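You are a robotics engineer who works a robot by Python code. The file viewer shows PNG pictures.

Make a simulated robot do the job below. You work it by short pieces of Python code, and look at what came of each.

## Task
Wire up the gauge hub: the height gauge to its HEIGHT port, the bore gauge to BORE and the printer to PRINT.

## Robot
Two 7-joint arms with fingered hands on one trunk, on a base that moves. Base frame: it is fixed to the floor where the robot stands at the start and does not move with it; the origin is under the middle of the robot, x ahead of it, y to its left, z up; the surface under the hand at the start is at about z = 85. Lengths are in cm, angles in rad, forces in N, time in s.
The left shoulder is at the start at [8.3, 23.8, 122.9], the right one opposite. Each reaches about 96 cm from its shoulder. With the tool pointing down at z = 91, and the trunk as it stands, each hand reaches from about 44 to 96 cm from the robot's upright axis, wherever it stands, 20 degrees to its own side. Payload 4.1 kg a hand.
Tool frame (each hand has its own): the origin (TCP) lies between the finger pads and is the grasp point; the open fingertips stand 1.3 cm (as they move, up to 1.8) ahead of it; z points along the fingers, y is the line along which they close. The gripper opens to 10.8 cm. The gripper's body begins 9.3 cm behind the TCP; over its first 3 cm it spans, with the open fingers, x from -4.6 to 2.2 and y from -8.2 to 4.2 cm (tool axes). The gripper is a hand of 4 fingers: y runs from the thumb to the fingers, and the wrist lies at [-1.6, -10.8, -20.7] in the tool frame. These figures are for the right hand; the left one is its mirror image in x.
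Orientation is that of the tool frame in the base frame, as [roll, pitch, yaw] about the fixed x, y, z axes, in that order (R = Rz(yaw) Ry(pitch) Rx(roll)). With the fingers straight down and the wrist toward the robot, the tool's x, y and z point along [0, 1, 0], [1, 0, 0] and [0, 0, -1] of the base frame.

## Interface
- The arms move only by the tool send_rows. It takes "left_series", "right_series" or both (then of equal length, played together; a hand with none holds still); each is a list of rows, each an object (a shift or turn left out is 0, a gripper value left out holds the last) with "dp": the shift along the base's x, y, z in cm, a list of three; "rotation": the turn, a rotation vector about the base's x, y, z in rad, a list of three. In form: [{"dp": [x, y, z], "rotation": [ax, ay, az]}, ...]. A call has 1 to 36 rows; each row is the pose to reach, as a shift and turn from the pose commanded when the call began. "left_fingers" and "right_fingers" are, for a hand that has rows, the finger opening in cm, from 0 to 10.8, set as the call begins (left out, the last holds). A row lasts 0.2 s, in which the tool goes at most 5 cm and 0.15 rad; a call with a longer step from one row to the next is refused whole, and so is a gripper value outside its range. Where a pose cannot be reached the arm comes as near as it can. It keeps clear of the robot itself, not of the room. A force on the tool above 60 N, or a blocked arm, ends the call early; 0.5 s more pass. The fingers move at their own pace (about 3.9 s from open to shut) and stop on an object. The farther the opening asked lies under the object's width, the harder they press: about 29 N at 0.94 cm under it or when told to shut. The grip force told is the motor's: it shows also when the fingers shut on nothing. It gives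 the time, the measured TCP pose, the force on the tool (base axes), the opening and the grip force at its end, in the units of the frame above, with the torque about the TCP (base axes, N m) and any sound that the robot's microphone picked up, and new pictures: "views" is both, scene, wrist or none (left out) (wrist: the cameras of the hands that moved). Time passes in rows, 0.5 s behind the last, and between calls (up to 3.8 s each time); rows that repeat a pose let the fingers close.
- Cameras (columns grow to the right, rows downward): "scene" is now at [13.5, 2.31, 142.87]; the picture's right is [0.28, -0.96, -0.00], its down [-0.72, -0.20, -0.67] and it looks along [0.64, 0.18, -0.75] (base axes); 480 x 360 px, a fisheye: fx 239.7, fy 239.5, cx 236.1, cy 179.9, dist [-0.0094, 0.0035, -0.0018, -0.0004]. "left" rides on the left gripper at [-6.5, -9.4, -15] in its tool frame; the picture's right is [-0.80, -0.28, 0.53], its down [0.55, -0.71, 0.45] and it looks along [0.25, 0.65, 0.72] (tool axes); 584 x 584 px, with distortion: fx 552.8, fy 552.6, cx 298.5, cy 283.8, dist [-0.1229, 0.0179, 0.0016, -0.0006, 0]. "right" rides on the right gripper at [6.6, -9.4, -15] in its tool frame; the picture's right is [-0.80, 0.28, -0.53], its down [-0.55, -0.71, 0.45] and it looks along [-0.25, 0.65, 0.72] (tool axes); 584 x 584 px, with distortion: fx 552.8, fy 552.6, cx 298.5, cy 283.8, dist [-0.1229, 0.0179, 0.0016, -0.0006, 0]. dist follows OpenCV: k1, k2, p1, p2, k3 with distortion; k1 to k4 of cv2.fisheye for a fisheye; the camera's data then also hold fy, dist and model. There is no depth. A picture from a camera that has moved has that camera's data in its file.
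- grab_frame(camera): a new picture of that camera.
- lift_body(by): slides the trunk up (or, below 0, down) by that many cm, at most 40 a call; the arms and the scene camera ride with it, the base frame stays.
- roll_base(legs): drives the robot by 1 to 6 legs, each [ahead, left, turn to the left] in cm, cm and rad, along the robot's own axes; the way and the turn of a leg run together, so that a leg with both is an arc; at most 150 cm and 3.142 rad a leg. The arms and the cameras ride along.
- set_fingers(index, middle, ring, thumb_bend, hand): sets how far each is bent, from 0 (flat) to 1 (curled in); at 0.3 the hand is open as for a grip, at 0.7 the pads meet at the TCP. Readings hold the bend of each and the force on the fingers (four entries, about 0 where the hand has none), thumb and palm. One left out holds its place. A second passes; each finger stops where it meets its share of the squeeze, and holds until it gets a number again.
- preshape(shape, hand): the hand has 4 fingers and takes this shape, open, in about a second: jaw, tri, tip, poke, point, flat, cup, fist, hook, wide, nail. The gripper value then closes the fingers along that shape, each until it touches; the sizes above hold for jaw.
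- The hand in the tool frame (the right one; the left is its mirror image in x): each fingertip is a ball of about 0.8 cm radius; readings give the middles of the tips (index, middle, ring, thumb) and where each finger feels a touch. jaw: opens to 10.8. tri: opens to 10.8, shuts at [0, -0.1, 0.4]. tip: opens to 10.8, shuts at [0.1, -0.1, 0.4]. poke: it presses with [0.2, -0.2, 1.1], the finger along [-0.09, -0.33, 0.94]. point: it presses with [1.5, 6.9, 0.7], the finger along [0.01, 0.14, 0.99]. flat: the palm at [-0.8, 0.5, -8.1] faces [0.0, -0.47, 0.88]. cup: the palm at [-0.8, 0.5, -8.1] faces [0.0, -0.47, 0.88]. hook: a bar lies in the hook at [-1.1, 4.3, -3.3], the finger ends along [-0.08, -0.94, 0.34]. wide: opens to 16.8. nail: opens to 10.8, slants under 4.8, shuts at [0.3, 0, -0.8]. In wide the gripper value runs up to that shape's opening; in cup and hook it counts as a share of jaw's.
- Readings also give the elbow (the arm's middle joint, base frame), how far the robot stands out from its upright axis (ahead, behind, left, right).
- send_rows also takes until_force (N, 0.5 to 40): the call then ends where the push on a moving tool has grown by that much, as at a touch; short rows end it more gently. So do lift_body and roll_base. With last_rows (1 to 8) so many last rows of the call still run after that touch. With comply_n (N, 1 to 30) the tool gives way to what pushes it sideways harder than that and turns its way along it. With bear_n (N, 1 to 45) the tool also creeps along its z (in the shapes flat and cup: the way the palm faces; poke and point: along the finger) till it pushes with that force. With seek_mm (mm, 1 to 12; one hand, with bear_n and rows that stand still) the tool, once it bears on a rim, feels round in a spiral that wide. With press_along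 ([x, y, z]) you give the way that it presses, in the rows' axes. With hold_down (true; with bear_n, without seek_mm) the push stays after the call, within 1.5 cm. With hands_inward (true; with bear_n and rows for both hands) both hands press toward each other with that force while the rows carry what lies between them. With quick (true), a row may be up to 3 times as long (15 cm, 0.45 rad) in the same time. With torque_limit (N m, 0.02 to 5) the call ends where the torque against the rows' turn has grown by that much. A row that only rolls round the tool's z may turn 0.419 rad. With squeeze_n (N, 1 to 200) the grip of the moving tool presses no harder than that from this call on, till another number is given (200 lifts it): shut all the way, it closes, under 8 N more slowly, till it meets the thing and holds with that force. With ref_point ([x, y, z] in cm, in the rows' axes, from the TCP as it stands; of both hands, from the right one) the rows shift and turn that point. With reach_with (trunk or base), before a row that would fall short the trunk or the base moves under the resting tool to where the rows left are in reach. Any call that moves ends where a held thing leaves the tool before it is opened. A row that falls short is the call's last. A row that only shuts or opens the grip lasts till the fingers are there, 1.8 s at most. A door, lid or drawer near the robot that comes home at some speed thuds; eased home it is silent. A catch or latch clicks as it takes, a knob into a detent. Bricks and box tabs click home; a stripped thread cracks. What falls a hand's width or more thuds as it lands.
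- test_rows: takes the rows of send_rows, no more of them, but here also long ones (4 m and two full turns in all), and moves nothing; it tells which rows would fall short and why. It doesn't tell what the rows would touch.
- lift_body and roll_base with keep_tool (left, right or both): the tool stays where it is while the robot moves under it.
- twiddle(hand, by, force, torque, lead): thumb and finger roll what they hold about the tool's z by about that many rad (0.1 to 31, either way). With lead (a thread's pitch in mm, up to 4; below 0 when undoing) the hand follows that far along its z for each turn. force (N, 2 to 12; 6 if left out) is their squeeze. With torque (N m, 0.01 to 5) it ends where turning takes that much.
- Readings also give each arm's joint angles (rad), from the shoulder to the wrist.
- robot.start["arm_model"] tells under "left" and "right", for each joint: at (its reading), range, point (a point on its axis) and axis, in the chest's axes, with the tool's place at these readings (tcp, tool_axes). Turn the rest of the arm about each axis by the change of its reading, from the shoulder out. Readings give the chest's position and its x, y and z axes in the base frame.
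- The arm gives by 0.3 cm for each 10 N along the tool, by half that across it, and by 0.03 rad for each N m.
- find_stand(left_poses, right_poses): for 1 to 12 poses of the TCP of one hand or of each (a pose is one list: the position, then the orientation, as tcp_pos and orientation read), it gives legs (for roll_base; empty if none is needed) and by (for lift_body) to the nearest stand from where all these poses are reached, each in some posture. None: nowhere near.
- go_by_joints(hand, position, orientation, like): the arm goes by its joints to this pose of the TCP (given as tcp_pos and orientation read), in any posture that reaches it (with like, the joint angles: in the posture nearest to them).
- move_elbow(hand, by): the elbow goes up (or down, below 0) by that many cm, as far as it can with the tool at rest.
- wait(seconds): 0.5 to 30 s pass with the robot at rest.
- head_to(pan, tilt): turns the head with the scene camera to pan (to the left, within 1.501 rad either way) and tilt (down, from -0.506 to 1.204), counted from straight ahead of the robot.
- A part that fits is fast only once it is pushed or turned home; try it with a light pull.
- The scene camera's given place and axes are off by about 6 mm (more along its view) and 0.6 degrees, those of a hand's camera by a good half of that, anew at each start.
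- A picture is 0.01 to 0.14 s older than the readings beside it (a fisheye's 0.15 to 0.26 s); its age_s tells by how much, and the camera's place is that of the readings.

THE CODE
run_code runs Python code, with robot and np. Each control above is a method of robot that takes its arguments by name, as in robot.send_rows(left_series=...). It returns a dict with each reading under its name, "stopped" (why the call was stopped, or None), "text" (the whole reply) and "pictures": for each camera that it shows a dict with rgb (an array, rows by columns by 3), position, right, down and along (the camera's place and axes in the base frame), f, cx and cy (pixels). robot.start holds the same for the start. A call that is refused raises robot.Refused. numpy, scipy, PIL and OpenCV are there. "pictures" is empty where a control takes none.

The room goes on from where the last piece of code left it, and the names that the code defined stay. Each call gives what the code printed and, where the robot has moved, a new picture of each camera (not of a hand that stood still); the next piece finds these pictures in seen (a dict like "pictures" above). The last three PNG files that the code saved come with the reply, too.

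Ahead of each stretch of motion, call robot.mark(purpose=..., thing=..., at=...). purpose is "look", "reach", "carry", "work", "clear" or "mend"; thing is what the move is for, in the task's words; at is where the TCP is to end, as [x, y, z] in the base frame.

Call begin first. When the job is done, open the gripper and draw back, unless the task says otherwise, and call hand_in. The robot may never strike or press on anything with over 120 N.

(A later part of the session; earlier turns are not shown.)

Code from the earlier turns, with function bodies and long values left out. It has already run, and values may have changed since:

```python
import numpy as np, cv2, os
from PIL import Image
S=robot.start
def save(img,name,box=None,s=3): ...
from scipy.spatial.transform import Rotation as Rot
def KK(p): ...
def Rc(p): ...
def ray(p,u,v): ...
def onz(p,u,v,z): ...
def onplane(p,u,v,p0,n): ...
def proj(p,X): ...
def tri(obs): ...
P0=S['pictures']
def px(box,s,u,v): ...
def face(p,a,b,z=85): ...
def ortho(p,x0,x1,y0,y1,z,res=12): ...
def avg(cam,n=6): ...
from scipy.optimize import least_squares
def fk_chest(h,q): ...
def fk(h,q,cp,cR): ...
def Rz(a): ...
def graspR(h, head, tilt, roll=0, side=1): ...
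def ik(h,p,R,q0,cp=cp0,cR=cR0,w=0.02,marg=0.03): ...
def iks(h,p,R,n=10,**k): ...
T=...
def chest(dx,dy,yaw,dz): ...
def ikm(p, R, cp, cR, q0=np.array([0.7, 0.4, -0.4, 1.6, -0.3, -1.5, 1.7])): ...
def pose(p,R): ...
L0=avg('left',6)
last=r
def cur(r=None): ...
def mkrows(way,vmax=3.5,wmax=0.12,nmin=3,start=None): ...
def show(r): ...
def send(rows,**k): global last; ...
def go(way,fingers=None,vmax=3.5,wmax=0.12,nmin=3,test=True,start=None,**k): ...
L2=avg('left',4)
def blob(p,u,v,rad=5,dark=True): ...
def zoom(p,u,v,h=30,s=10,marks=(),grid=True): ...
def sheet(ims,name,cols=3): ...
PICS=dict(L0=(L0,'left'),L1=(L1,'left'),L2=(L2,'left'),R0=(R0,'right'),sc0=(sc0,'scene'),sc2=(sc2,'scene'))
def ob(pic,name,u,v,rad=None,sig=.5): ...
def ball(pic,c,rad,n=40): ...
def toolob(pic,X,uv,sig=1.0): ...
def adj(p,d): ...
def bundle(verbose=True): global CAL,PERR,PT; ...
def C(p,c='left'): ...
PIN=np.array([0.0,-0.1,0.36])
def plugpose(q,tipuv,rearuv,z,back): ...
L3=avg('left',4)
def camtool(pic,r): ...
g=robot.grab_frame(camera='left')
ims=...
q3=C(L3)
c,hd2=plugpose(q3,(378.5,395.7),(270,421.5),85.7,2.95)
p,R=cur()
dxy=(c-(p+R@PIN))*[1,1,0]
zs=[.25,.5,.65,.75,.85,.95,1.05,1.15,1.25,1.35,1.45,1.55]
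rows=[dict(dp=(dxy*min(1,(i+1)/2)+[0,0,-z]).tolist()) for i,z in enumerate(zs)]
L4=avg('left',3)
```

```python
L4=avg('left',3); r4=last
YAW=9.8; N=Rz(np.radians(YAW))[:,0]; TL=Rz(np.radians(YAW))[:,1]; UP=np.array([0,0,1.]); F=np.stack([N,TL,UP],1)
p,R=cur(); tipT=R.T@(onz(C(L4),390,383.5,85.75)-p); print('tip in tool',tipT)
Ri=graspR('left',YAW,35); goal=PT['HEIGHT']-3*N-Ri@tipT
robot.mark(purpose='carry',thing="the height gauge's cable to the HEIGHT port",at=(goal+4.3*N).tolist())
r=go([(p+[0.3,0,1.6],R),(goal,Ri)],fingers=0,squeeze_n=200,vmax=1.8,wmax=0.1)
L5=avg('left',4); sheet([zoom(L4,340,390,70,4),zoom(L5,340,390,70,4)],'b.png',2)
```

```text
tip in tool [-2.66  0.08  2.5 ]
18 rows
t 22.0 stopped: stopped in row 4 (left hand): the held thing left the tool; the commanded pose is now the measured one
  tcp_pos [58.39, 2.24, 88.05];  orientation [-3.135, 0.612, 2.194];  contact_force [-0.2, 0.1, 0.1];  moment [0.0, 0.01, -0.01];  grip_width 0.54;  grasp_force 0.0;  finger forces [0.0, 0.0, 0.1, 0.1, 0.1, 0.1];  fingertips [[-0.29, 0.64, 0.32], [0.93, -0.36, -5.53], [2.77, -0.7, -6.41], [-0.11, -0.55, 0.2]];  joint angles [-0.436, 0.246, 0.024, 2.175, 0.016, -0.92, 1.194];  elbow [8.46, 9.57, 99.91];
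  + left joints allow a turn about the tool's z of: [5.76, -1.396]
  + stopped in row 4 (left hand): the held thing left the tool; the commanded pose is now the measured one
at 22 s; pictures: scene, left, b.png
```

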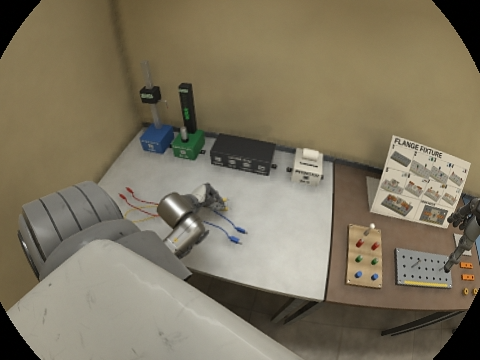

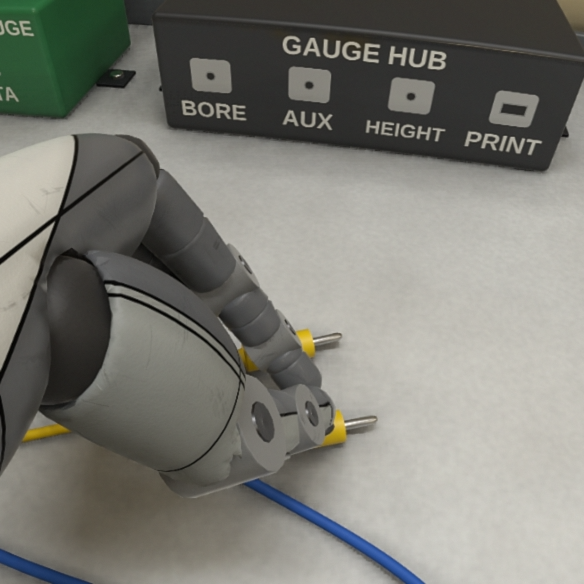

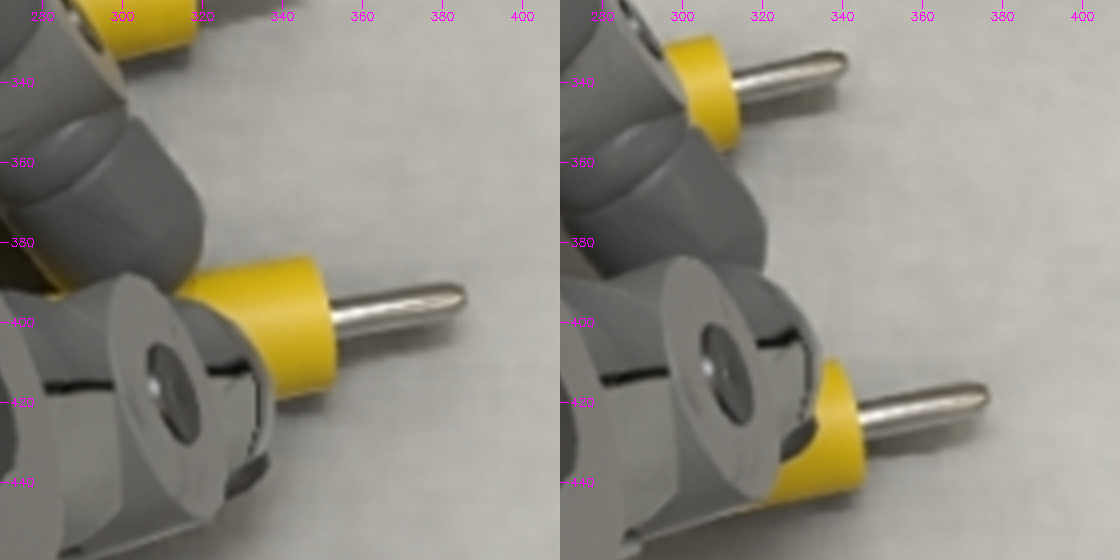

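```python
cp=np.array(last['chest position']); cR=np.array(last['chest axes']).T
T2=dict(T)
for nm in ('bg','BORE','HEIGHT','PRINT','pr'): T2[nm]=(PT[nm]-1.7*N,YAW)
T2['hg']=([69,45.2,89.1],YAW)
for tilt in (0,15):
  for dz in (0,8):
    s=''
    for nm,(p_,hd_) in T2.items():
        q_,e,m=ikm(np.array(p_,float),graspR('left',hd_,tilt),cp+[0,0,dz],cR)
        s+=f" {nm}:{m:.2f}{'!' if e>.1 else ''}/{fk('left',q_,cp+[0,0,dz],cR)[2][3][2]:.0f}"
    print(tilt,dz,s)
for nm in ('HEIGHT','PRINT','pr','BORE','bg','hg'):
    rows=mkrows([([58,2,87],graspR('left',-55,0)),(T2[nm][0],graspR('left',YAW,0))])
    print(nm,robot.test_rows(left_series=rows)['text'].split('left fingertips')[0])
Image.fromarray(zoom(L5,310,410,50,10)).save('b.png')
```

```text
0 0  r1:0.21/109 r2:0.22/108 y1:0.47/107 y2:0.37/106 b1:0.28/105 b2:0.21/106 hg:0.50/112 bg:0.26/104 BORE:0.23/104 HEIGHT:0.21/106 PRINT:0.22/107 pr:0.22/117
0 8  r1:0.14/114 r2:0.14/112 y1:0.66/115 y2:0.56/113 b1:0.51/113 b2:0.46/114 hg:0.67/120 bg:0.39/114 BORE:0.27/111 HEIGHT:0.27/112 PRINT:0.27/114 pr:0.33!/126
15 0  r1:0.27/105 r2:0.32/104 y1:0.45/109 y2:0.38/107 b1:0.29/109 b2:0.24/111 hg:0.64/108 bg:0.36/103 BORE:0.28/100 HEIGHT:0.31/102 PRINT:0.30/103 pr:0.25/110
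15 8  r1:0.26/111 r2:0.21/109 y1:0.69/117 y2:0.62/115 b1:0.53/114 b2:0.48/115 hg:0.85/116 bg:0.53/112 BORE:0.37/109 HEIGHT:0.34/109 PRINT:0.37/110 pr:0.38/119
HEIGHT every row is in reach

PRINT every row is in reach

pr every row is in reach

BORE every row is in reach

bg every row is in reach

hg every row is in reach
at 22 s; pictures: scene, b.png
```

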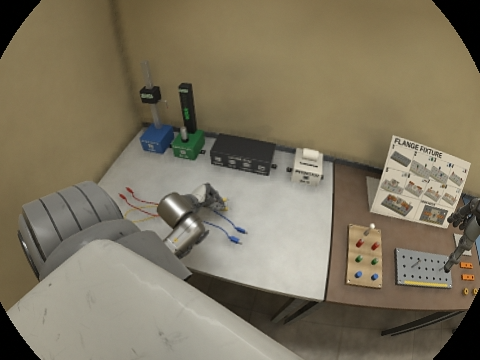

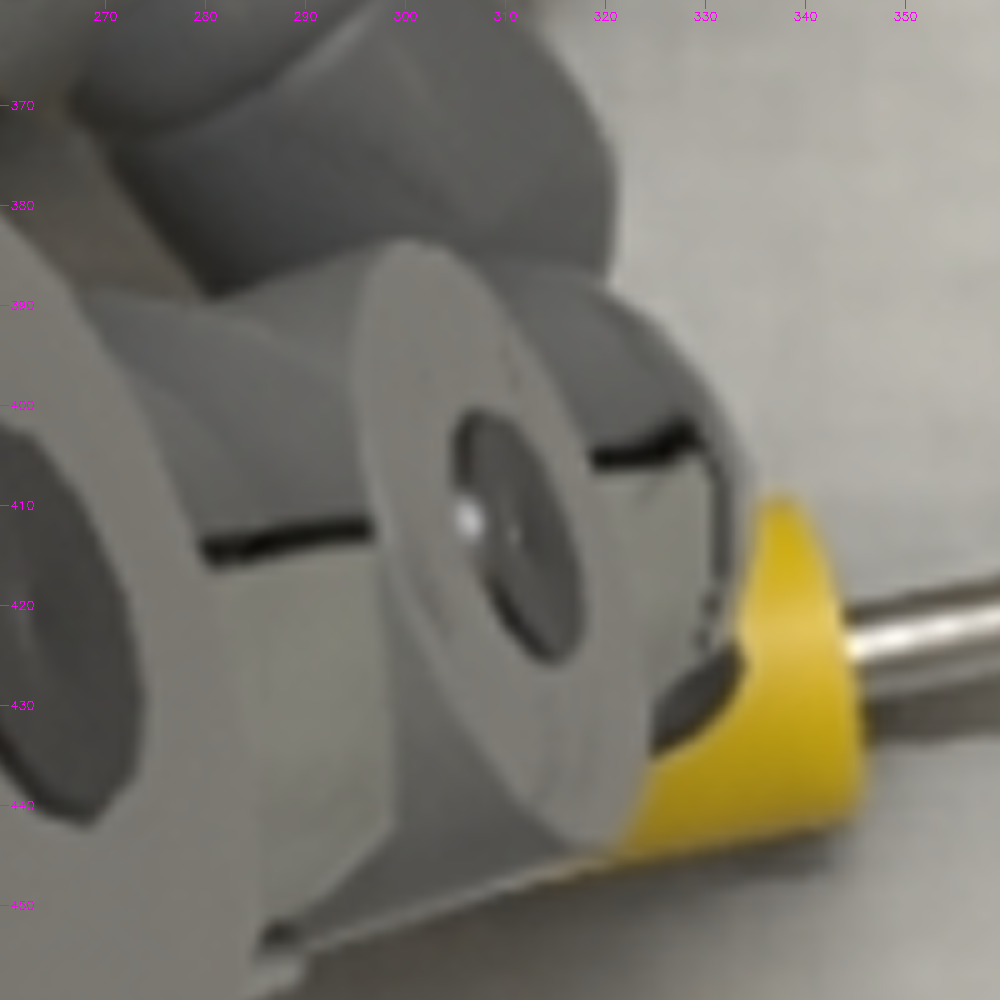

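```python
q5=C(L5); c,hd=plugpose(q5,(376.8,418.8),(340,425.3),85.7,3.0)
robot.mark(purpose='mend',thing="the height gauge's cable (yellow plug for the hub)",at=[c[0],c[1],85.3])
last=robot.preshape(shape='nail',hand='left'); show(last)
hd=-55.5; Rg=graspR('left',hd,0); PIN=np.array([-0.3,0,-0.8])
pre=np.r_[c[:2],88.6]-Rg@PIN
r=go([(pre,Rg)],fingers=2.2,nmin=13)
L6=avg('left',3); save(L6['rgb'],'a.png',None,2)
```

```text
tip [59.61 -0.41 85.7 ] rear [58.89  0.83 85.7 ] len 1.4351441193656294 head -59.71064003598457
t 22.9 stopped: None
  tcp_pos [58.37, 2.24, 88.04];  orientation [-3.135, 0.612, 2.194];  contact_force [1.1, -0.1, -0.7];  moment [0.0, -0.01, -0.01];  grip_width 10.32;  grasp_force 0.2;  finger forces [0.1, 0.0, 0.0, 0.1, 0.1, 0.0];  fingertips [[0.02, 6.01, 0.42], [0.88, -0.47, -5.13], [2.72, -0.8, -6.05], [0.64, -5.92, 0.18]];  joint angles [-0.438, 0.246, 0.024, 2.176, 0.014, -0.92, 1.194];  elbow [8.46, 9.57, 99.91];
13 rows
t 25.9 stopped: None
  tcp_pos [57.88, 2.35, 87.94];  orientation [3.139, 0.001, 2.175];  contact_force [-0.5, 0.3, -0.4];  moment [0.0, 0.01, -0.03];  grip_width 2.31;  grasp_force 0.1;  finger forces [0.0, 0.1, 0.1, 0.0, 0.0, 0.1];  fingertips [[-0.18, 1.88, -0.76], [0.88, -0.47, -5.13], [2.7, -0.8, -5.9], [0.05, -2.05, -0.93]];  joint angles [-0.195, 0.312, -0.178, 2.136, -0.304, -1.585, 1.077];  elbow [17.98, 9.44, 98.3];
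  + left joints allow a turn about the tool's z of: [5.76, -1.222]
at 26 s; pictures: scene, left, a.png
```

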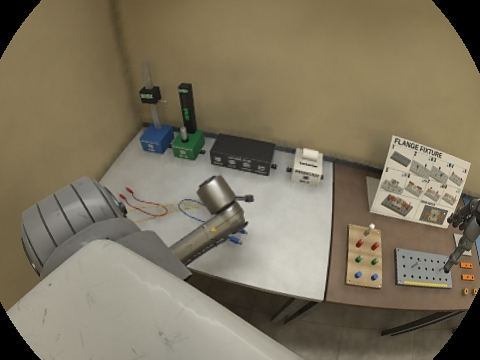

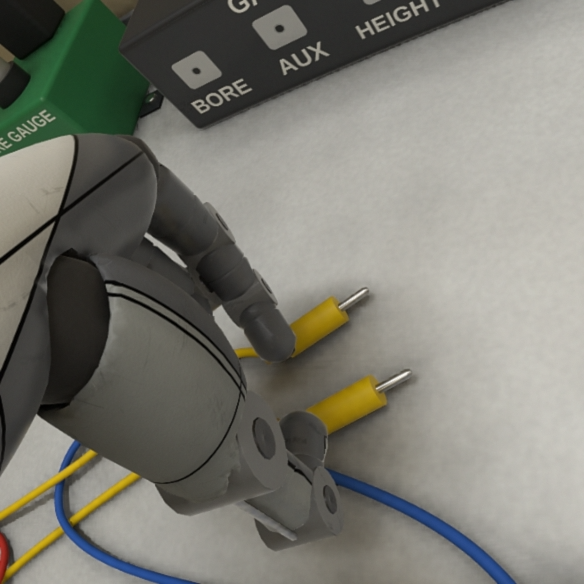

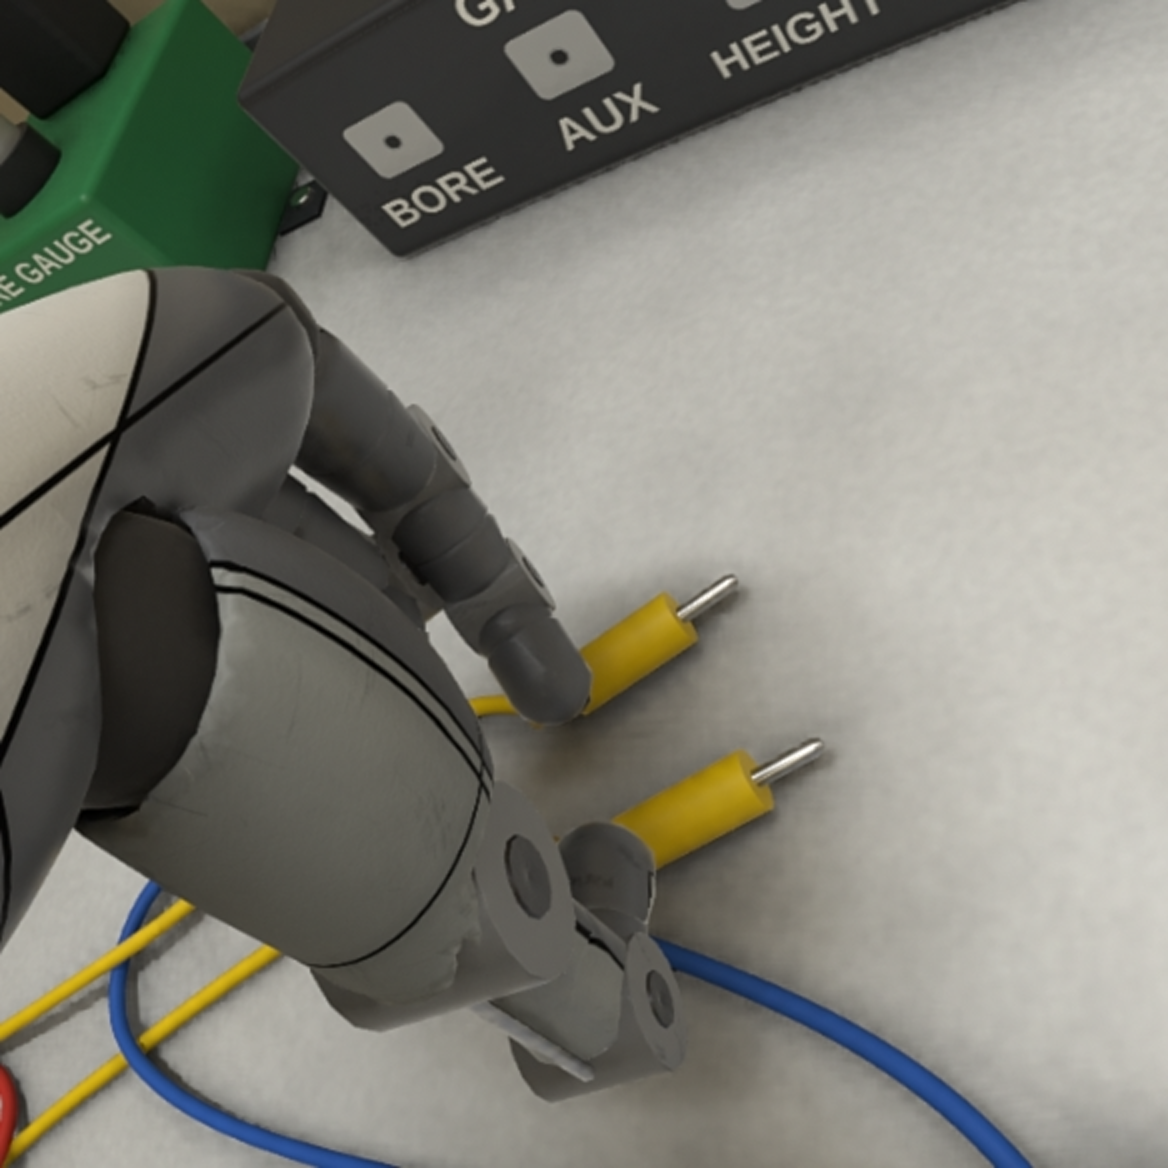

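```python
PICS['L6']=(L6,'left'); PICS['L5']=(L5,'left')
ims=[ob('L6','BORE',196.3,70.5,6),ob('L6','AUX',279.4,28.4,6),ob('L6','y1',368.0,290),ob('L6','y2b',410.6,371.4),ob('L5','y2b',376.8,418.8),ob('L5','y1',341.2,335.4),ob('L5','HEIGHT',411,96,7),ob('L5','BORE',210.5,76,7)]
sheet(ims,'a.png',4); bundle()
q=C(L6)
def yellowmask(p):
    h=cv2.cvtColor(p['rgb'],cv2.COLOR_RGB2HSV); return h[...,1]
im=ortho(q,52,66,-4,10,85.6,60)
p,R=cur(); tips=np.array(last['left_fingertips'])
for t_ in (tips[0],tips[3]):
    w=p+R@t_; cv2.circle(im,(int((10-w[1])*60),int((66-w[0])*60)),48,(255,0,0),1)
Image.fromarray(im).save('b.png')
```

```text
cost 12.109276087221815 left cal [0.   0.06 0.02] [-0.37  5.23 -1.72] sd [0.06 0.07 0.11]
AUX [76.86  8.07 89.18] [0.13 0.08 0.11]
BORE [75.88 13.79 89.18] [0.11 0.09 0.11]
HEIGHT [77.81  2.35 89.2 ] [0.17 0.07 0.13]
PRINT [78.81 -3.36 89.19] [0.15 0.06 0.13]
bg [73.27 28.83 89.2 ] [0.13 0.12 0.15]
hubBL [75.62 16.89 85.33] [0.2  0.11 0.21]
hubBR [79.64 -6.46 85.31] [0.28 0.12 0.42]
pr [ 81.76 -20.37  89.18] [0.2  0.09 0.26]
prBL [ 81.1  -15.18  85.27] [0.33 0.13 0.47]
y1 [62.78  1.89 85.86] [0.07 0.05 0.1 ]
y2 [59.55 -0.39 85.97] [0.15 0.05 0.24]
y2b [59.47 -0.43 85.87] [0.06 0.05 0.11]
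at 26 s; pictures: a.png, b.png
```

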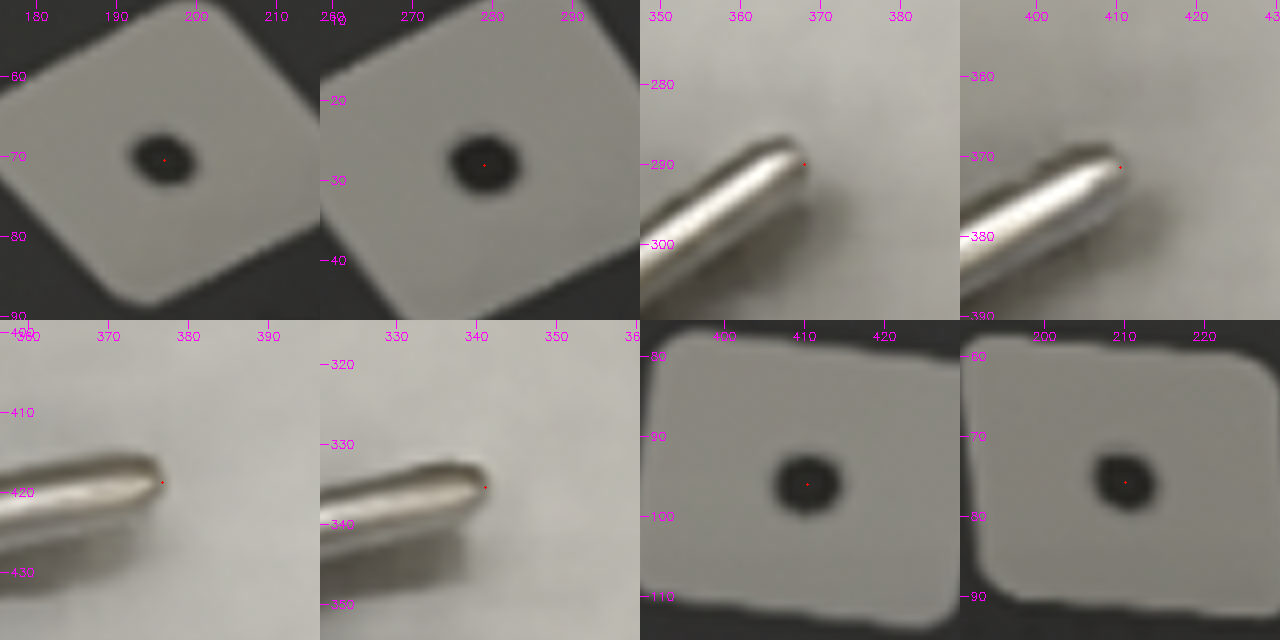

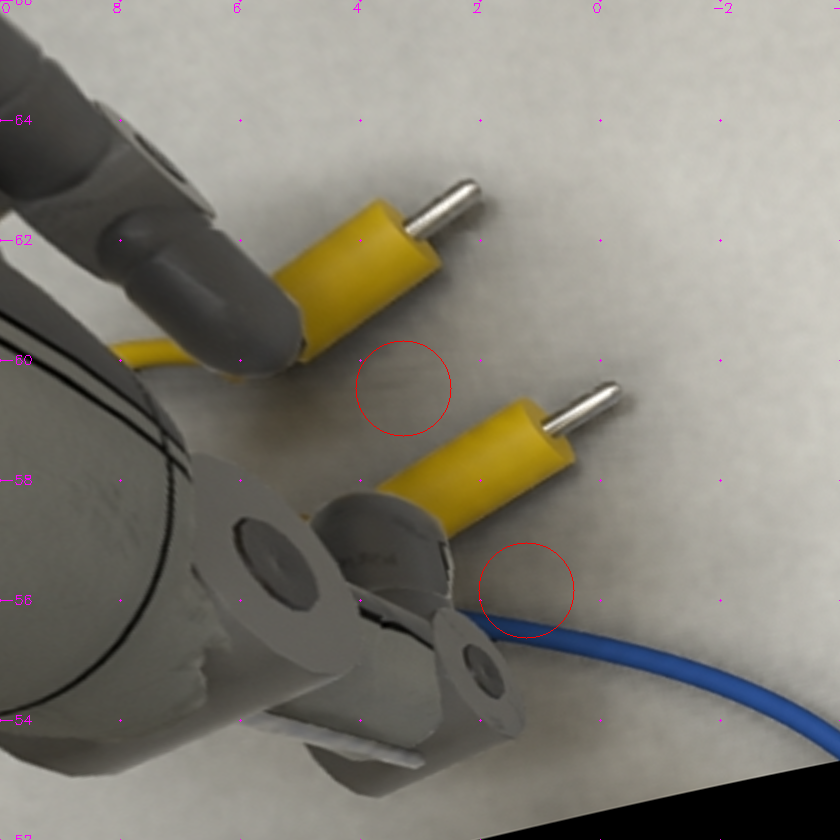

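```python
ZT=85.27
hd=-59.5; d=Rz(np.radians(hd))[:,0]; c=PT['y2b']-3.05*d
Rg=graspR('left',hd,0); PIN=np.array([-0.18,-0.05,-0.85])
pg=c-Rg@PIN; pg[2]=ZT+0.5
r=go([(pg+[0,0,1.2],Rg),(pg,Rg)],fingers=1.7,nmin=5)
r=send([dict(dp=[0,0,0])]*5,bear_n=3)
```

```text
5 rows
t 27.3 stopped: None
  tcp_pos [57.96, 2.58, 85.63];  orientation [-3.14, -0.005, 2.099];  contact_force [-0.3, -0.5, -0.1];  moment [-0.01, 0.01, 0.02];  grip_width 1.72;  grasp_force 0.0;  finger forces [0.0, 0.0, 0.0, 0.1, 0.0, 0.0];  fingertips [[-0.33, 1.56, -0.74], [0.88, -0.47, -5.13], [2.67, -0.8, -5.94], [-0.03, -1.75, -0.88]];  joint angles [-0.227, 0.332, -0.188, 2.093, -0.278, -1.482, 1.051];  elbow [17.14, 10.21, 98.69];
  + left joints allow a turn about the tool's z of: [5.76, -1.396]
t 28.6 stopped: None
  tcp_pos [57.91, 2.43, 85.21];  orientation [3.139, -0.004, 2.099];  contact_force [-0.2, -0.6, 2.3];  moment [0.04, -0.09, 0.0];  grip_width 1.88;  grasp_force 0.1;  finger forces [3.4, 0.1, 0.1, 0.1, 0.0, 0.0];  fingertips [[-0.17, 1.61, -0.82], [0.88, -0.47, -5.13], [2.67, -0.8, -5.94], [-0.03, -1.75, -0.88]];  joint angles [-0.23, 0.328, -0.192, 2.082, -0.284, -1.468, 1.056];  elbow [16.95, 9.94, 98.54];
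  + left_mean force: [-0.12, -0.14, 0.98]
  + left_touch: [[0.11, 3.57, -1.66], -, -, -]
  + right_mean force: [-0.18, -0.03, -0.01]
  + left joints allow a turn about the tool's z of: [5.76, -1.396]
at 29 s; pictures: scene, left
```

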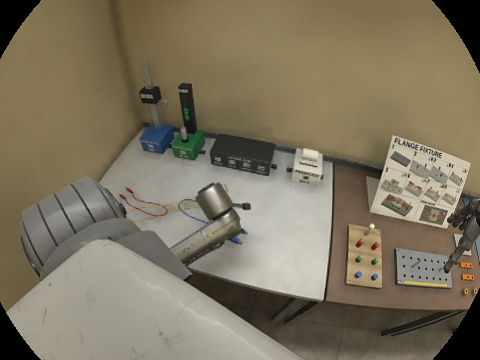

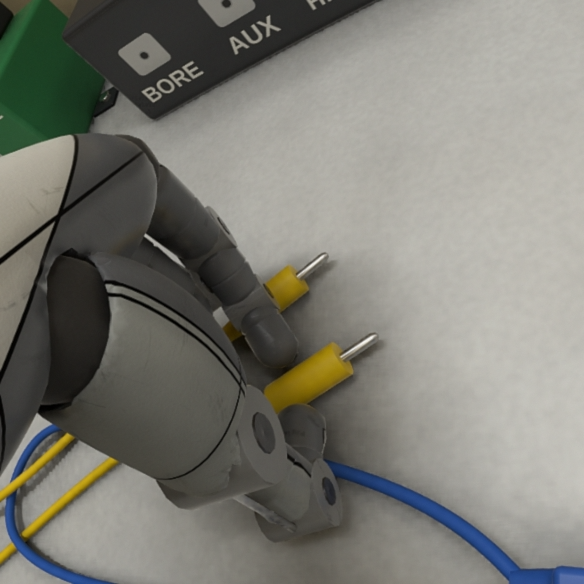

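```python
r=send([dict(dp=[0,0,0])]*4,bear_n=6)
Image.fromarray(zoom(avg('left',2),310,380,120,4)).save('b.png')
```

```text
t 29.6 stopped: None
  tcp_pos [57.94, 2.43, 85.18];  orientation [3.136, -0.005, 2.099];  contact_force [-2.5, -0.6, 5.7];  moment [0.13, -0.19, 0.04];  grip_width 1.7;  grasp_force 0.0;  finger forces [7.5, 0.0, 0.1, 0.0, 0.1, 0.0];  fingertips [[-0.23, 1.6, -0.67], [0.88, -0.47, -5.13], [2.67, -0.8, -5.94], [-0.03, -1.75, -0.88]];  joint angles [-0.23, 0.328, -0.192, 2.079, -0.29, -1.461, 1.058];  elbow [16.95, 9.94, 98.54];
  + left_mean force: [-0.74, -1.1, 4.34]
  + left_touch: [[0.01, 3.64, -1.21], -, -, -]
  + right_mean force: [-0.3, 0.1, -0.14]
  + left joints allow a turn about the tool's z of: [5.76, -1.396]
at 30 s; pictures: scene, b.png
```

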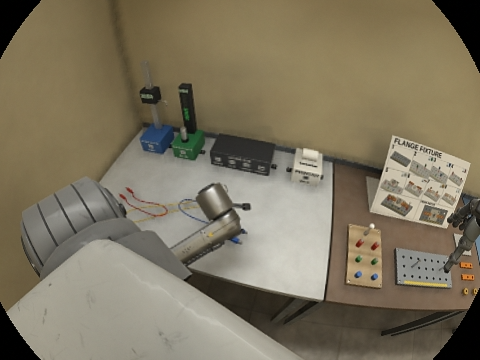

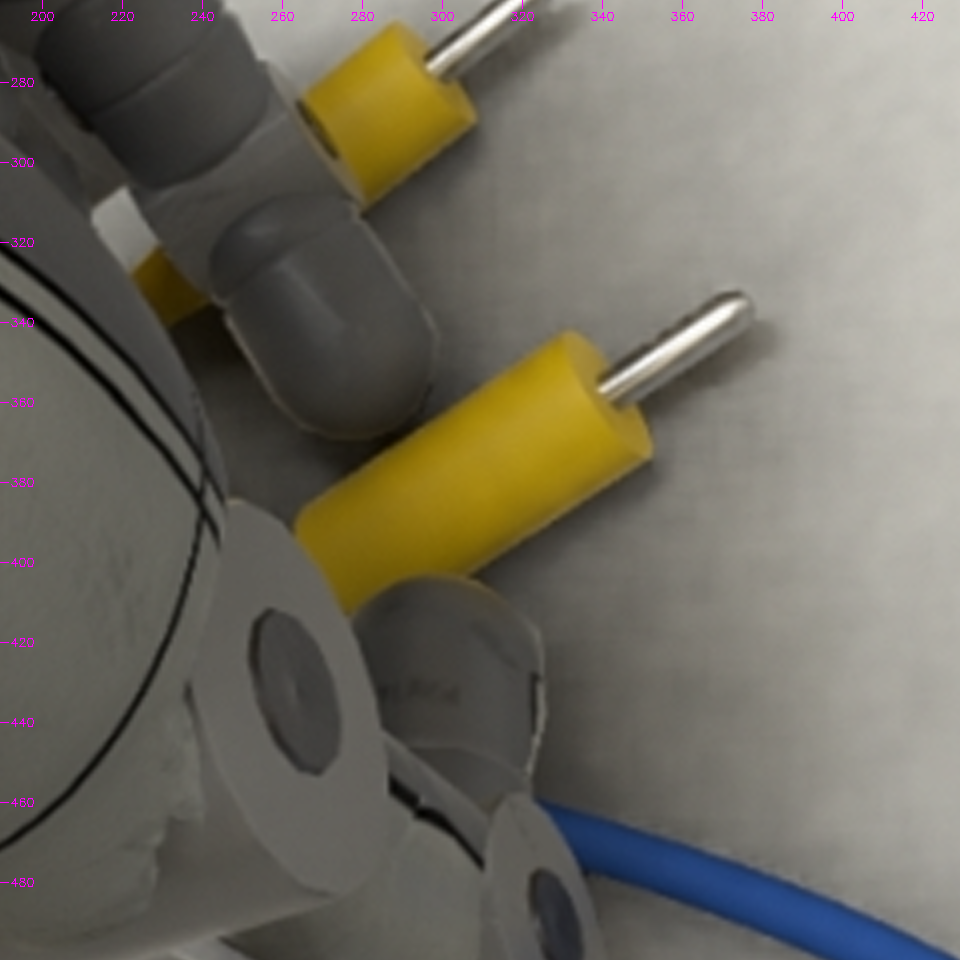

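```python
lat=np.cross(UP,d)
rows=[dict(dp=(-0.1*lat*s).tolist(),rotation=(d*0.07*s).tolist()) for s in (.35,.7,1,1,1)]
r=send(rows,bear_n=4)
```

```text
t 31.1 stopped: None
  tcp_pos [57.83, 2.45, 85.22];  orientation [3.072, -0.003, 2.098];  contact_force [-0.2, 0.4, 5.5];  moment [-0.02, 0.12, -0.04];  grip_width 1.69;  grasp_force 0.0;  finger forces [0.1, 0.0, 0.0, 0.0, 0.0, 0.1];  fingertips [[-0.23, 1.72, -0.69], [0.88, -0.47, -5.13], [2.67, -0.8, -5.94], [-0.09, -1.63, -0.92]];  joint angles [-0.257, 0.318, -0.216, 2.072, -0.375, -1.407, 1.089];  elbow [15.7, 10.1, 98.26];
  + left_mean force: [-0.4, -0.25, 5.2]
  + right_mean force: [0.08, 0.22, 0.23]
  + left joints allow a turn about the tool's z of: [5.934, -1.396]
at 31 s; pictures: scene, left
```

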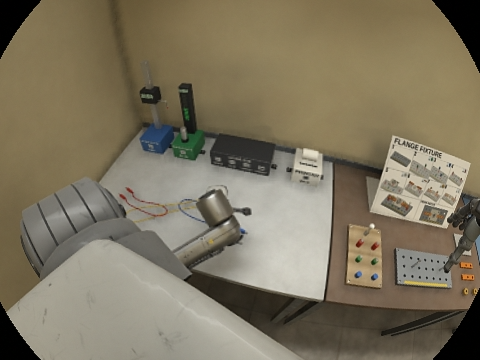

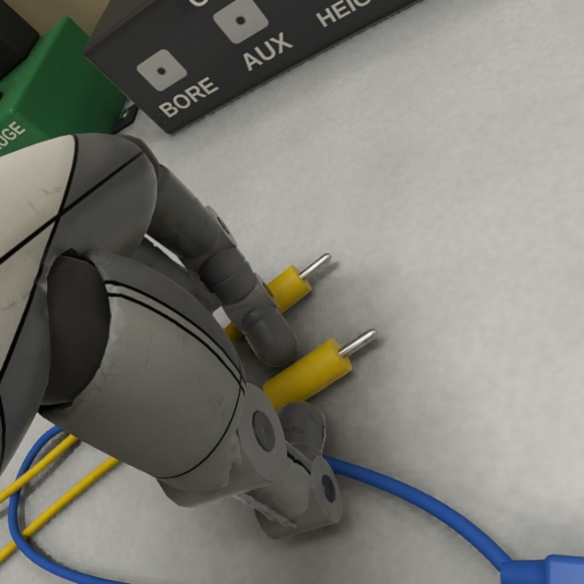

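```python
r=send([dict(dp=[0,0,0])]*7,left_fingers=0,squeeze_n=5,bear_n=3)
L7=avg('left',2); Image.fromarray(zoom(L7,310,380,100,4)).save('b.png')
```

```text
t 33.2 stopped: None
  tcp_pos [57.85, 2.47, 85.23];  orientation [3.072, -0.003, 2.098];  contact_force [-0.6, -0.9, 2.3];  moment [0.0, 0.01, 0.01];  grip_width 0.72;  grasp_force 4.7;  finger forces [4.5, 0.0, 0.0, 0.1, 4.6, 0.0];  fingertips [[-0.34, 0.95, -0.85], [0.93, -0.27, -6.04], [2.64, -0.68, -6.9], [-0.09, -1.22, -0.88]];  joint angles [-0.257, 0.316, -0.216, 2.073, -0.375, -1.407, 1.087];  elbow [15.7, 10.1, 98.26];
  + left_mean force: [-1.39, 0.25, 2.38]
  + left_touch: [[-0.36, 0.43, -0.6], -, -, [-0.06, -0.68, -0.61]]
  + right_mean force: [-0.13, -0.1, 0.12]
  + left joints allow a turn about the tool's z of: [5.934, -1.396]
at 33 s; pictures: scene, left, b.png
```

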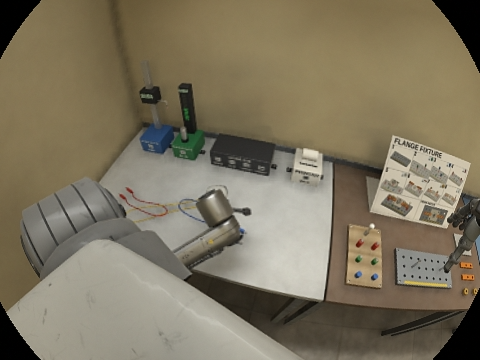

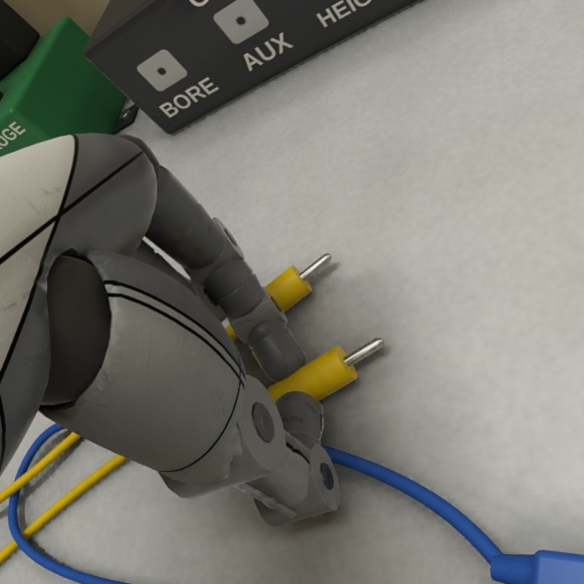

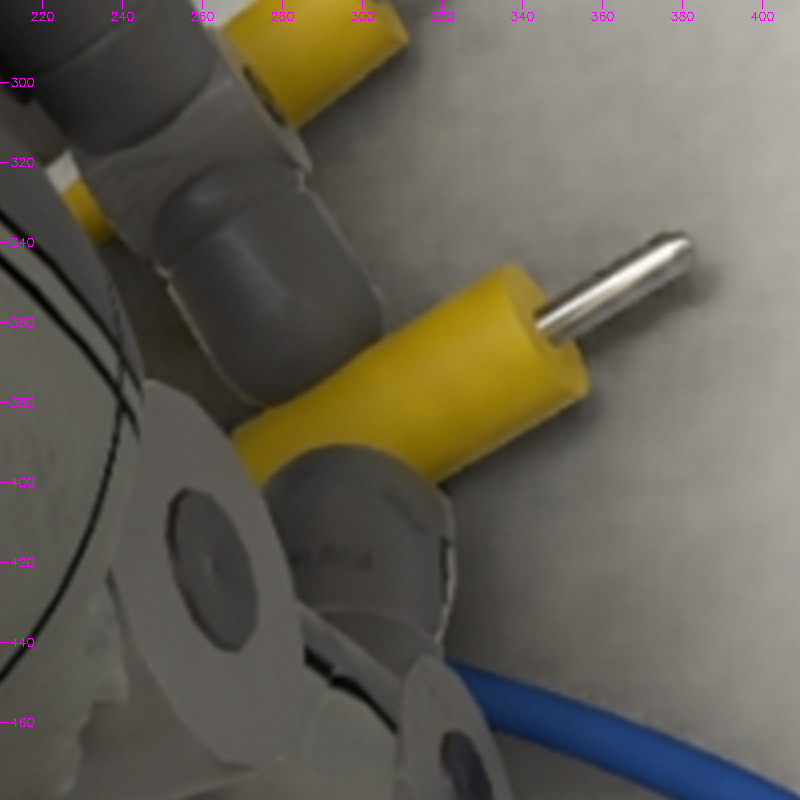

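```python
L7=avg('left',3); r7=last
p,R=cur(); tipT=R.T@(onz(C(L7),382.6,341,ZT+.6)-p); print('tip in tool',tipT)
Ri=Rz(np.radians(YAW-hd))@R; goal=PT['HEIGHT']-6*N-Ri@tipT
robot.mark(purpose='carry',thing="the height gauge's cable to the HEIGHT port",at=(goal+7.3*N).tolist())
r=go([(p+[0.1,0,1.8],R),(goal,Ri)],vmax=1.5,wmax=0.1)
L8=avg('left',4); sheet([zoom(L7,330,380,70,4),zoom(L8,330,380,70,4)],'b.png',2)
```

```text
tip in tool [-3.43 -0.34 -0.68]
19 rows
t 38.1 stopped: None
  tcp_pos [68.51, 1.11, 88.42];  orientation [3.072, -0.004, -2.979];  contact_force [-0.1, 0.2, -0.3];  moment [0.01, 0.0, -0.02];  grip_width 0.64;  grasp_force 5.1;  finger forces [4.5, 0.0, 0.0, 0.0, 4.5, 0.0];  fingertips [[-0.34, 0.95, -0.85], [0.93, -0.27, -6.04], [2.64, -0.68, -6.9], [-0.18, -1.22, -0.88]];  joint angles [0.386, 0.031, 0.15, 1.419, -0.724, -2.012, 1.745];  elbow [36.62, -7.59, 100.06];
  + left_touch: [[0.03, 0.48, -0.23], -, -, [0.11, -0.57, -0.28]]
  + left joints allow a turn about the tool's z of: [5.934, -1.745]
at 38 s; pictures: scene, left, b.png
```

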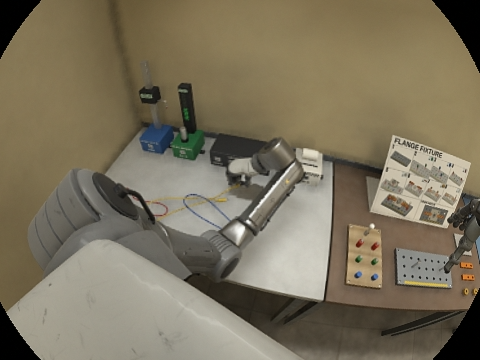

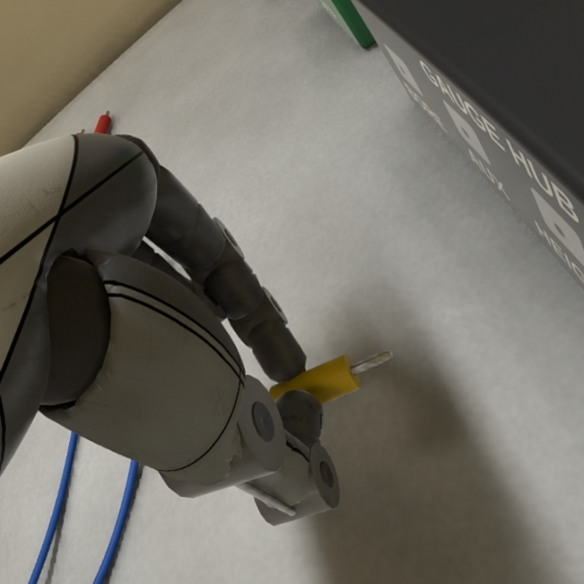

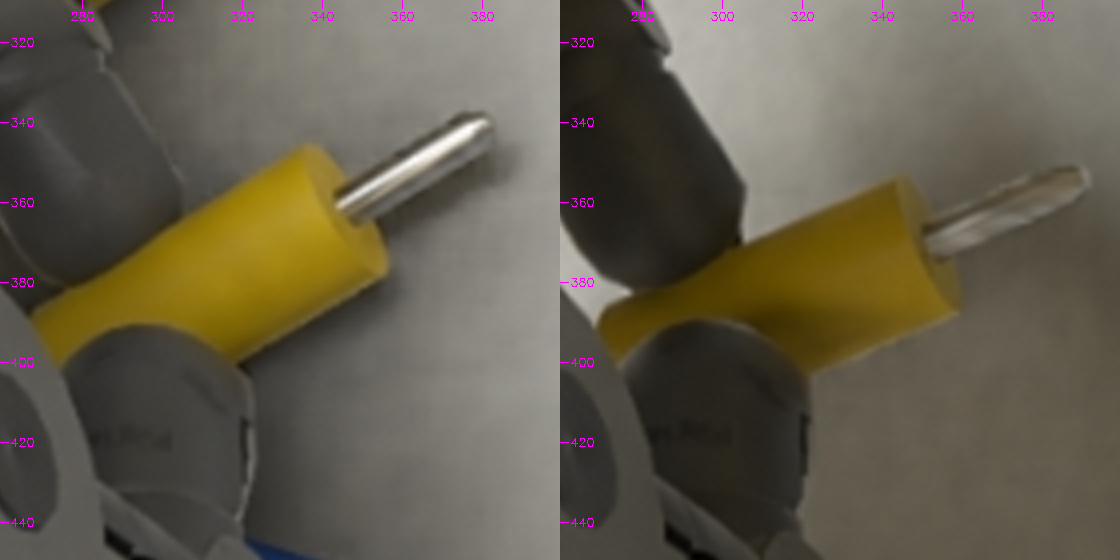

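```python
from scipy.ndimage import map_coordinates, gaussian_filter
CT=[camtool(L3,{'left_tcp_pos':[57.82,2.05,87.16],'left_orientation':[-3.139,0.612,2.196]}),camtool(P0['left'],S),camtool(L7,r7),camtool(L8,last),camtool(L4,r4),
    camtool(L2,{'left_tcp_pos':[55.31,6.48,94.26],'left_orientation':[3.14,0.607,2.231]}),camtool(L6,{'left_tcp_pos':[57.88,2.35,87.94],'left_orientation':[3.139,0.001,2.175]})]
print(np.array([c_[0] for c_ in CT]))
ctp=np.mean([c_[0] for c_ in CT],0); ctR=Rot.from_matrix([c_[1] for c_ in CT]).mean().as_matrix()
def toolcam(pic): return C(dict(pic,position=ctp,right=ctR[:,0],down=ctR[:,1],along=ctR[:,2]))
def tcp_of(pic):
    R=Rot.from_matrix(Rc(pic)@ctR.T).as_matrix(); return pic['position']-R@ctp,R
def unit(v): v=np.array(v,float); return v/np.linalg.norm(v)
DIM=np.array([0.6,0.175,1.38])
def jack_pts(cam,f,d,dim,smax=(1.0,1.0)):
    rb,rp,lp=dim; o=cam['position']; w=o-f; wp=w-d*(w@d); D=np.linalg.norm(wp); e1=wp/D; e2=np.cross(d,e1)
    P=[];Tn=[];W=[]
    for sg,sm in zip((1,-1),smax):
        for r_,ss,wt in ((rb,-np.linspace(.12,sm,12),1),(rp,np.linspace(.35,lp-.35,8),.6)):
            n=e1*r_/D+sg*e2*np.sqrt(1-(r_/D)**2)
            for s in ss: P.append(f+d*s+r_*n);Tn.append(d);W.append(wt)
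    for a in np.radians(np.arange(-170,180,10)):
        if abs(a)>np.radians(148) or (w@d<0.8 and abs(a)>1.45): continue
        if w@d<3 and abs(a)<.45: continue
        P.append(f+rb*(e1*np.cos(a)+e2*np.sin(a)));Tn.append(-e1*np.sin(a)+e2*np.cos(a));W.append(1)
    c=f+d*(lp-rp); v=unit(o-c); a1=unit(d-v*(d@v))
    for a in (-.6,-.3,0,.3,.6): P.append(c+rp*(a1*np.cos(a)+e2*np.sin(a)));Tn.append(-a1*np.sin(a)+e2*np.cos(a));W.append(.6)
    return np.array(P),np.array(Tn),np.array(W)
def edgefit(cam,model,x0,prior,ranges=(4,3,2,1.5,1.5)):
    img=[gaussian_filter(cam['rgb'][...,k].astype(float),.4) for k in range(3)]; x=np.array(x0,float)
    for rg in ranges:
        P,Tn,W=model(x); uv=proj(cam,P); t=proj(cam,P+.01*Tn)-uv; t/=np.linalg.norm(t,axis=1)[:,None]; n=t[:,::-1]*[1,-1]
        ss=np.arange(-rg-.5,rg+.51,.1); Q=uv[:,None]+n[:,None]*ss[None,:,None]
        I=np.stack([map_coordinates(im,[Q[...,1],Q[...,0]],order=3) for im in img],-1)
        G=np.linalg.norm(I[:,10:]-I[:,:-10],axis=-1); s2=ss[5:-5]; i=G.argmax(1); g=G.max(1)
        w=W*np.clip(g/10,0,1)*((i>0)&(i<len(s2)-1)); E=uv+n*s2[i][:,None]
        def f(x): return np.r_[w*np.sum((proj(cam,model(x)[0])-E)*n,1)/.35,prior(x)]
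        def rho(z):
            m=len(w); r=np.stack([z,np.ones_like(z),np.zeros_like(z)]); t=1+z[:m]; r[0,:m]=np.log(t); r[1,:m]=1/t; r[2,:m]=-1/t**2; return r
        r=least_squares(f,x,loss=rho if rg<3 else 'soft_l1'); x=r.x
    return x,list(proj(cam,model(x)[0])),float(np.sqrt(np.mean(r.fun[:len(w)]**2))*.35)
def dirv(a,b): return np.array([np.cos(a)*np.cos(b),np.sin(a)*np.cos(b),np.sin(b)])
ims=[]
for pic,tipuv,h0 in ((L6,(410.6,371.4),-59.5),(L6,(368,290),-55),(L7,(382.6,341),-61),(L3,(378.5,395.7),-55)):
    cam=C(pic); d0=dirv(np.radians(h0),0); f0=onz(cam,*tipuv,85.87)-1.36*d0
    x,mk,e=edgefit(cam,lambda x:jack_pts(cam,x[:3],dirv(*x[3:5]),x[5:]),np.r_[f0,np.radians(h0),0,DIM],lambda x:np.r_[(x[2]-85.87)/.005,x[4]/.3])
    print(x[:3],np.degrees(x[3:5]),np.round(x[5:],3).tolist(),e); m=np.mean(mk,0); ims.append(zoom(pic,*m,45,6,mk))
sheet(ims,'a.png',2)
sc3=avg('scene',6); Image.fromarray(zoom(sc3,225,190,60,8)).save('b.png')
```

```text
[[ -6.58  -9.36 -15.26]
 [ -6.47  -9.4  -15.13]
 [ -6.53  -9.39 -15.23]
 [ -6.37  -9.17 -15.11]
 [ -6.82  -9.4  -15.33]
 [ -6.69  -9.41 -15.14]
 [ -6.44  -9.32 -15.13]]
[58.76  0.72 85.87] [-57.86  -0.04] [0.587, 0.064, 1.273] 0.21334513651441345
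Traceback (most recent call last):
  File "code26", line 43, in <module>
    x,mk,e=edgefit(cam,lambda x:jack_pts(cam,x[:3],dirv(*x[3:5]),x[5:]),np.r_[f0,np.radians(h0),0,DIM],lambda x:np.r_[(x[2]-85.87)/.005,x[4]/.3])
           ~~~~~~~^^^^^^^^^^^^^^^^^^^^^^^^^^^^^^^^^^^^^^^^^^^^^^^^^^^^^^^^^^^^^^^^^^^^^^^^^^^^^^^^^^^^^^^^^^^^^^^^^^^^^^^^^^^^^^^^^^^^^^^^^^^^^^^
  File "code26", line 37, in edgefit
    r=least_squares(f,x,loss=rho if rg<3 else 'soft_l1'); x=r.x
  File "code26", line 34, in f
    def f(x): return np.r_[w*np.sum((proj(cam,model(x)[0])-E)*n,1)/.35,prior(x)]
                                     ~~~~~~~~~~~~~~~~~~~~~^~
ValueError: operands could not be broadcast together with shapes (69,2) (74,2)
at 38 s; pictures: none, as the robot has not moved
```

```python
ctp=np.array([-6.53,-9.38,-15.17])
def jack_pts(cam,f,d,dim,smax=(1.0,1.0),front=True):
    rb,rp,lp=dim; o=cam['position']; w=o-f; wp=w-d*(w@d); D=np.linalg.norm(wp); e1=wp/D; e2=np.cross(d,e1)
    P=[];Tn=[];W=[]
    for sg,sm in zip((1,-1),smax):
        for r_,ss,wt in ((rb,-np.linspace(.12,sm,12),1),(rp,np.linspace(.35,lp-.35,8),-.4)):
            n=e1*r_/D+sg*e2*np.sqrt(1-(r_/D)**2)
            for s in ss: P.append(f+d*s+r_*n);Tn.append(d);W.append(wt)
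    for a in np.radians(np.arange(-170,180,10)):
        if abs(a)>np.radians(140) or (not front and abs(a)>1.45): continue
        P.append(f+rb*(e1*np.cos(a)+e2*np.sin(a)));Tn.append(-e1*np.sin(a)+e2*np.cos(a));W.append(1 if abs(a)>.45 else 0)
    c=f+d*(lp-rp); v=unit(o-c); a1=unit(d-v*(d@v))
    for a in (-.6,-.3,0,.3,.6): P.append(c+rp*(a1*np.cos(a)+e2*np.sin(a)));Tn.append(-a1*np.sin(a)+e2*np.cos(a));W.append(-.4)
    return np.array(P),np.array(Tn),np.array(W)
def edgefit(cam,model,x0,prior,ranges=(4,3,2,1.5,1.5)):
    img=[gaussian_filter(cam['rgb'][...,k].astype(float),.4) for k in range(3)]; x=np.array(x0,float)
    for rg in ranges:
        P,Tn,W=model(x); uv=proj(cam,P); t=proj(cam,P+.01*Tn)-uv; t/=np.linalg.norm(t,axis=1)[:,None]; n=t[:,::-1]*[1,-1]
        ss=np.arange(-rg-.5,rg+.51,.1); Q=uv[:,None]+n[:,None]*ss[None,:,None]
        I=np.stack([map_coordinates(im,[Q[...,1],Q[...,0]],order=3) for im in img],-1)
        G=np.linalg.norm(I[:,10:]-I[:,:-10],axis=-1); s2=ss[5:-5]
        G[(W<0)[:,None]&(np.abs(s2)>1.25)[None]]=0
        i=G.argmax(1); g=G.max(1)
        w=np.abs(W)*np.clip(g/8,0,1)*((i>0)&(i<len(s2)-1))*np.where(W<0,(rg<3)*(np.abs(s2[i])<1.15),1); E=uv+n*s2[i][:,None]
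        def f(x): return np.r_[w*np.sum((proj(cam,model(x)[0])-E)*n,1)/.35,prior(x)]
        def rho(z):
            m=len(w); r=np.stack([z,np.ones_like(z),np.zeros_like(z)]); t=1+z[:m]; r[0,:m]=2*(t**.5-1); r[1,:m]=t**-.5; r[2,:m]=-.5*t**-1.5; return r
        r=least_squares(f,x,loss=rho); x=r.x
    return x,list(proj(cam,model(x)[0])),float(np.sqrt(np.mean(r.fun[:len(w)]**2))*.35)
ims=[]
for pic,tipuv,h0,sm in ((L6,(410.6,371.4),-58,2),(L6,(368,290),-55,2),(L7,(382.6,341),-61,1),(L6,(410.6,371.4),-58,1)):
    cam=C(pic); d0=dirv(np.radians(h0),0); f0=onz(cam,*tipuv,85.87)-1.36*d0
    x,mk,e=edgefit(cam,lambda x:jack_pts(cam,x[:3],dirv(*x[3:5]),[x[5],.175,x[6]],(sm,sm)),np.r_[f0,np.radians(h0),0,.6,1.38],lambda x:np.r_[(x[2]-85.87)/.005,x[4]/.3,(x[6]-1.38)/.05])
    print(x[:3],np.degrees(x[3:5]),np.round(x[5:],3).tolist(),e); m=np.mean(mk,0); ims.append(zoom(pic,*m,45,6,mk))
cam=toolcam(L8); c0=onplane(cam,296,396.5,[0,-.1,0],[0,1,0]); t0_=onplane(cam,391.7,353.7,[0,-.3,0],[0,1,0]); d0=unit(t0_-c0); print(c0,t0_)
def ypinch(x): d=dirv(*x[3:5]); return (x[:3]+d*(-.2-x[0])/d[0])
x,mk,e=edgefit(cam,lambda x:jack_pts(cam,x[:3],dirv(*x[3:5]),[x[5],.175,x[6]]),np.r_[t0_-1.38*d0,np.arctan2(d0[1],d0[0]),np.arcsin(d0[2]),.6,1.38],lambda x:np.r_[(ypinch(x)[1]+.12)/.02,(x[6]-1.38)/.05])
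print(x[:3],dirv(*x[3:5]),np.degrees(x[3:5]),np.round(x[5:],3).tolist(),e,ypinch(x)); ims[3]=zoom(L8,*np.mean(mk,0),45,6,mk)
sheet(ims,'a.png',2)
sc3=avg('scene',6); Image.fromarray(zoom(sc3,225,190,60,8)).save('b.png')
```

```text
[58.76  0.72 85.87] [-58.31  -0.3 ] [0.587, 1.374] 0.16752517718517781
[61.99  2.99 85.87] [-54.18  -0.33] [0.593, 1.378] 0.190246690049452
[58.62  0.52 85.87] [-60.47  -0.7 ] [0.603, 1.368] 0.18459418143181475
[58.76  0.72 85.87] [-58.32  -0.46] [0.587, 1.362] 0.15746522477575106
[ 0.15 -0.1  -0.19] [-3.31 -0.3   0.36]
[-1.98 -0.3  -0.08] [-0.99 -0.1   0.1 ] [-174.13    5.82] [0.585, 1.362] 0.2022566238768171 [-0.2  -0.12 -0.26]
at 38 s; pictures: a.png, b.png
```

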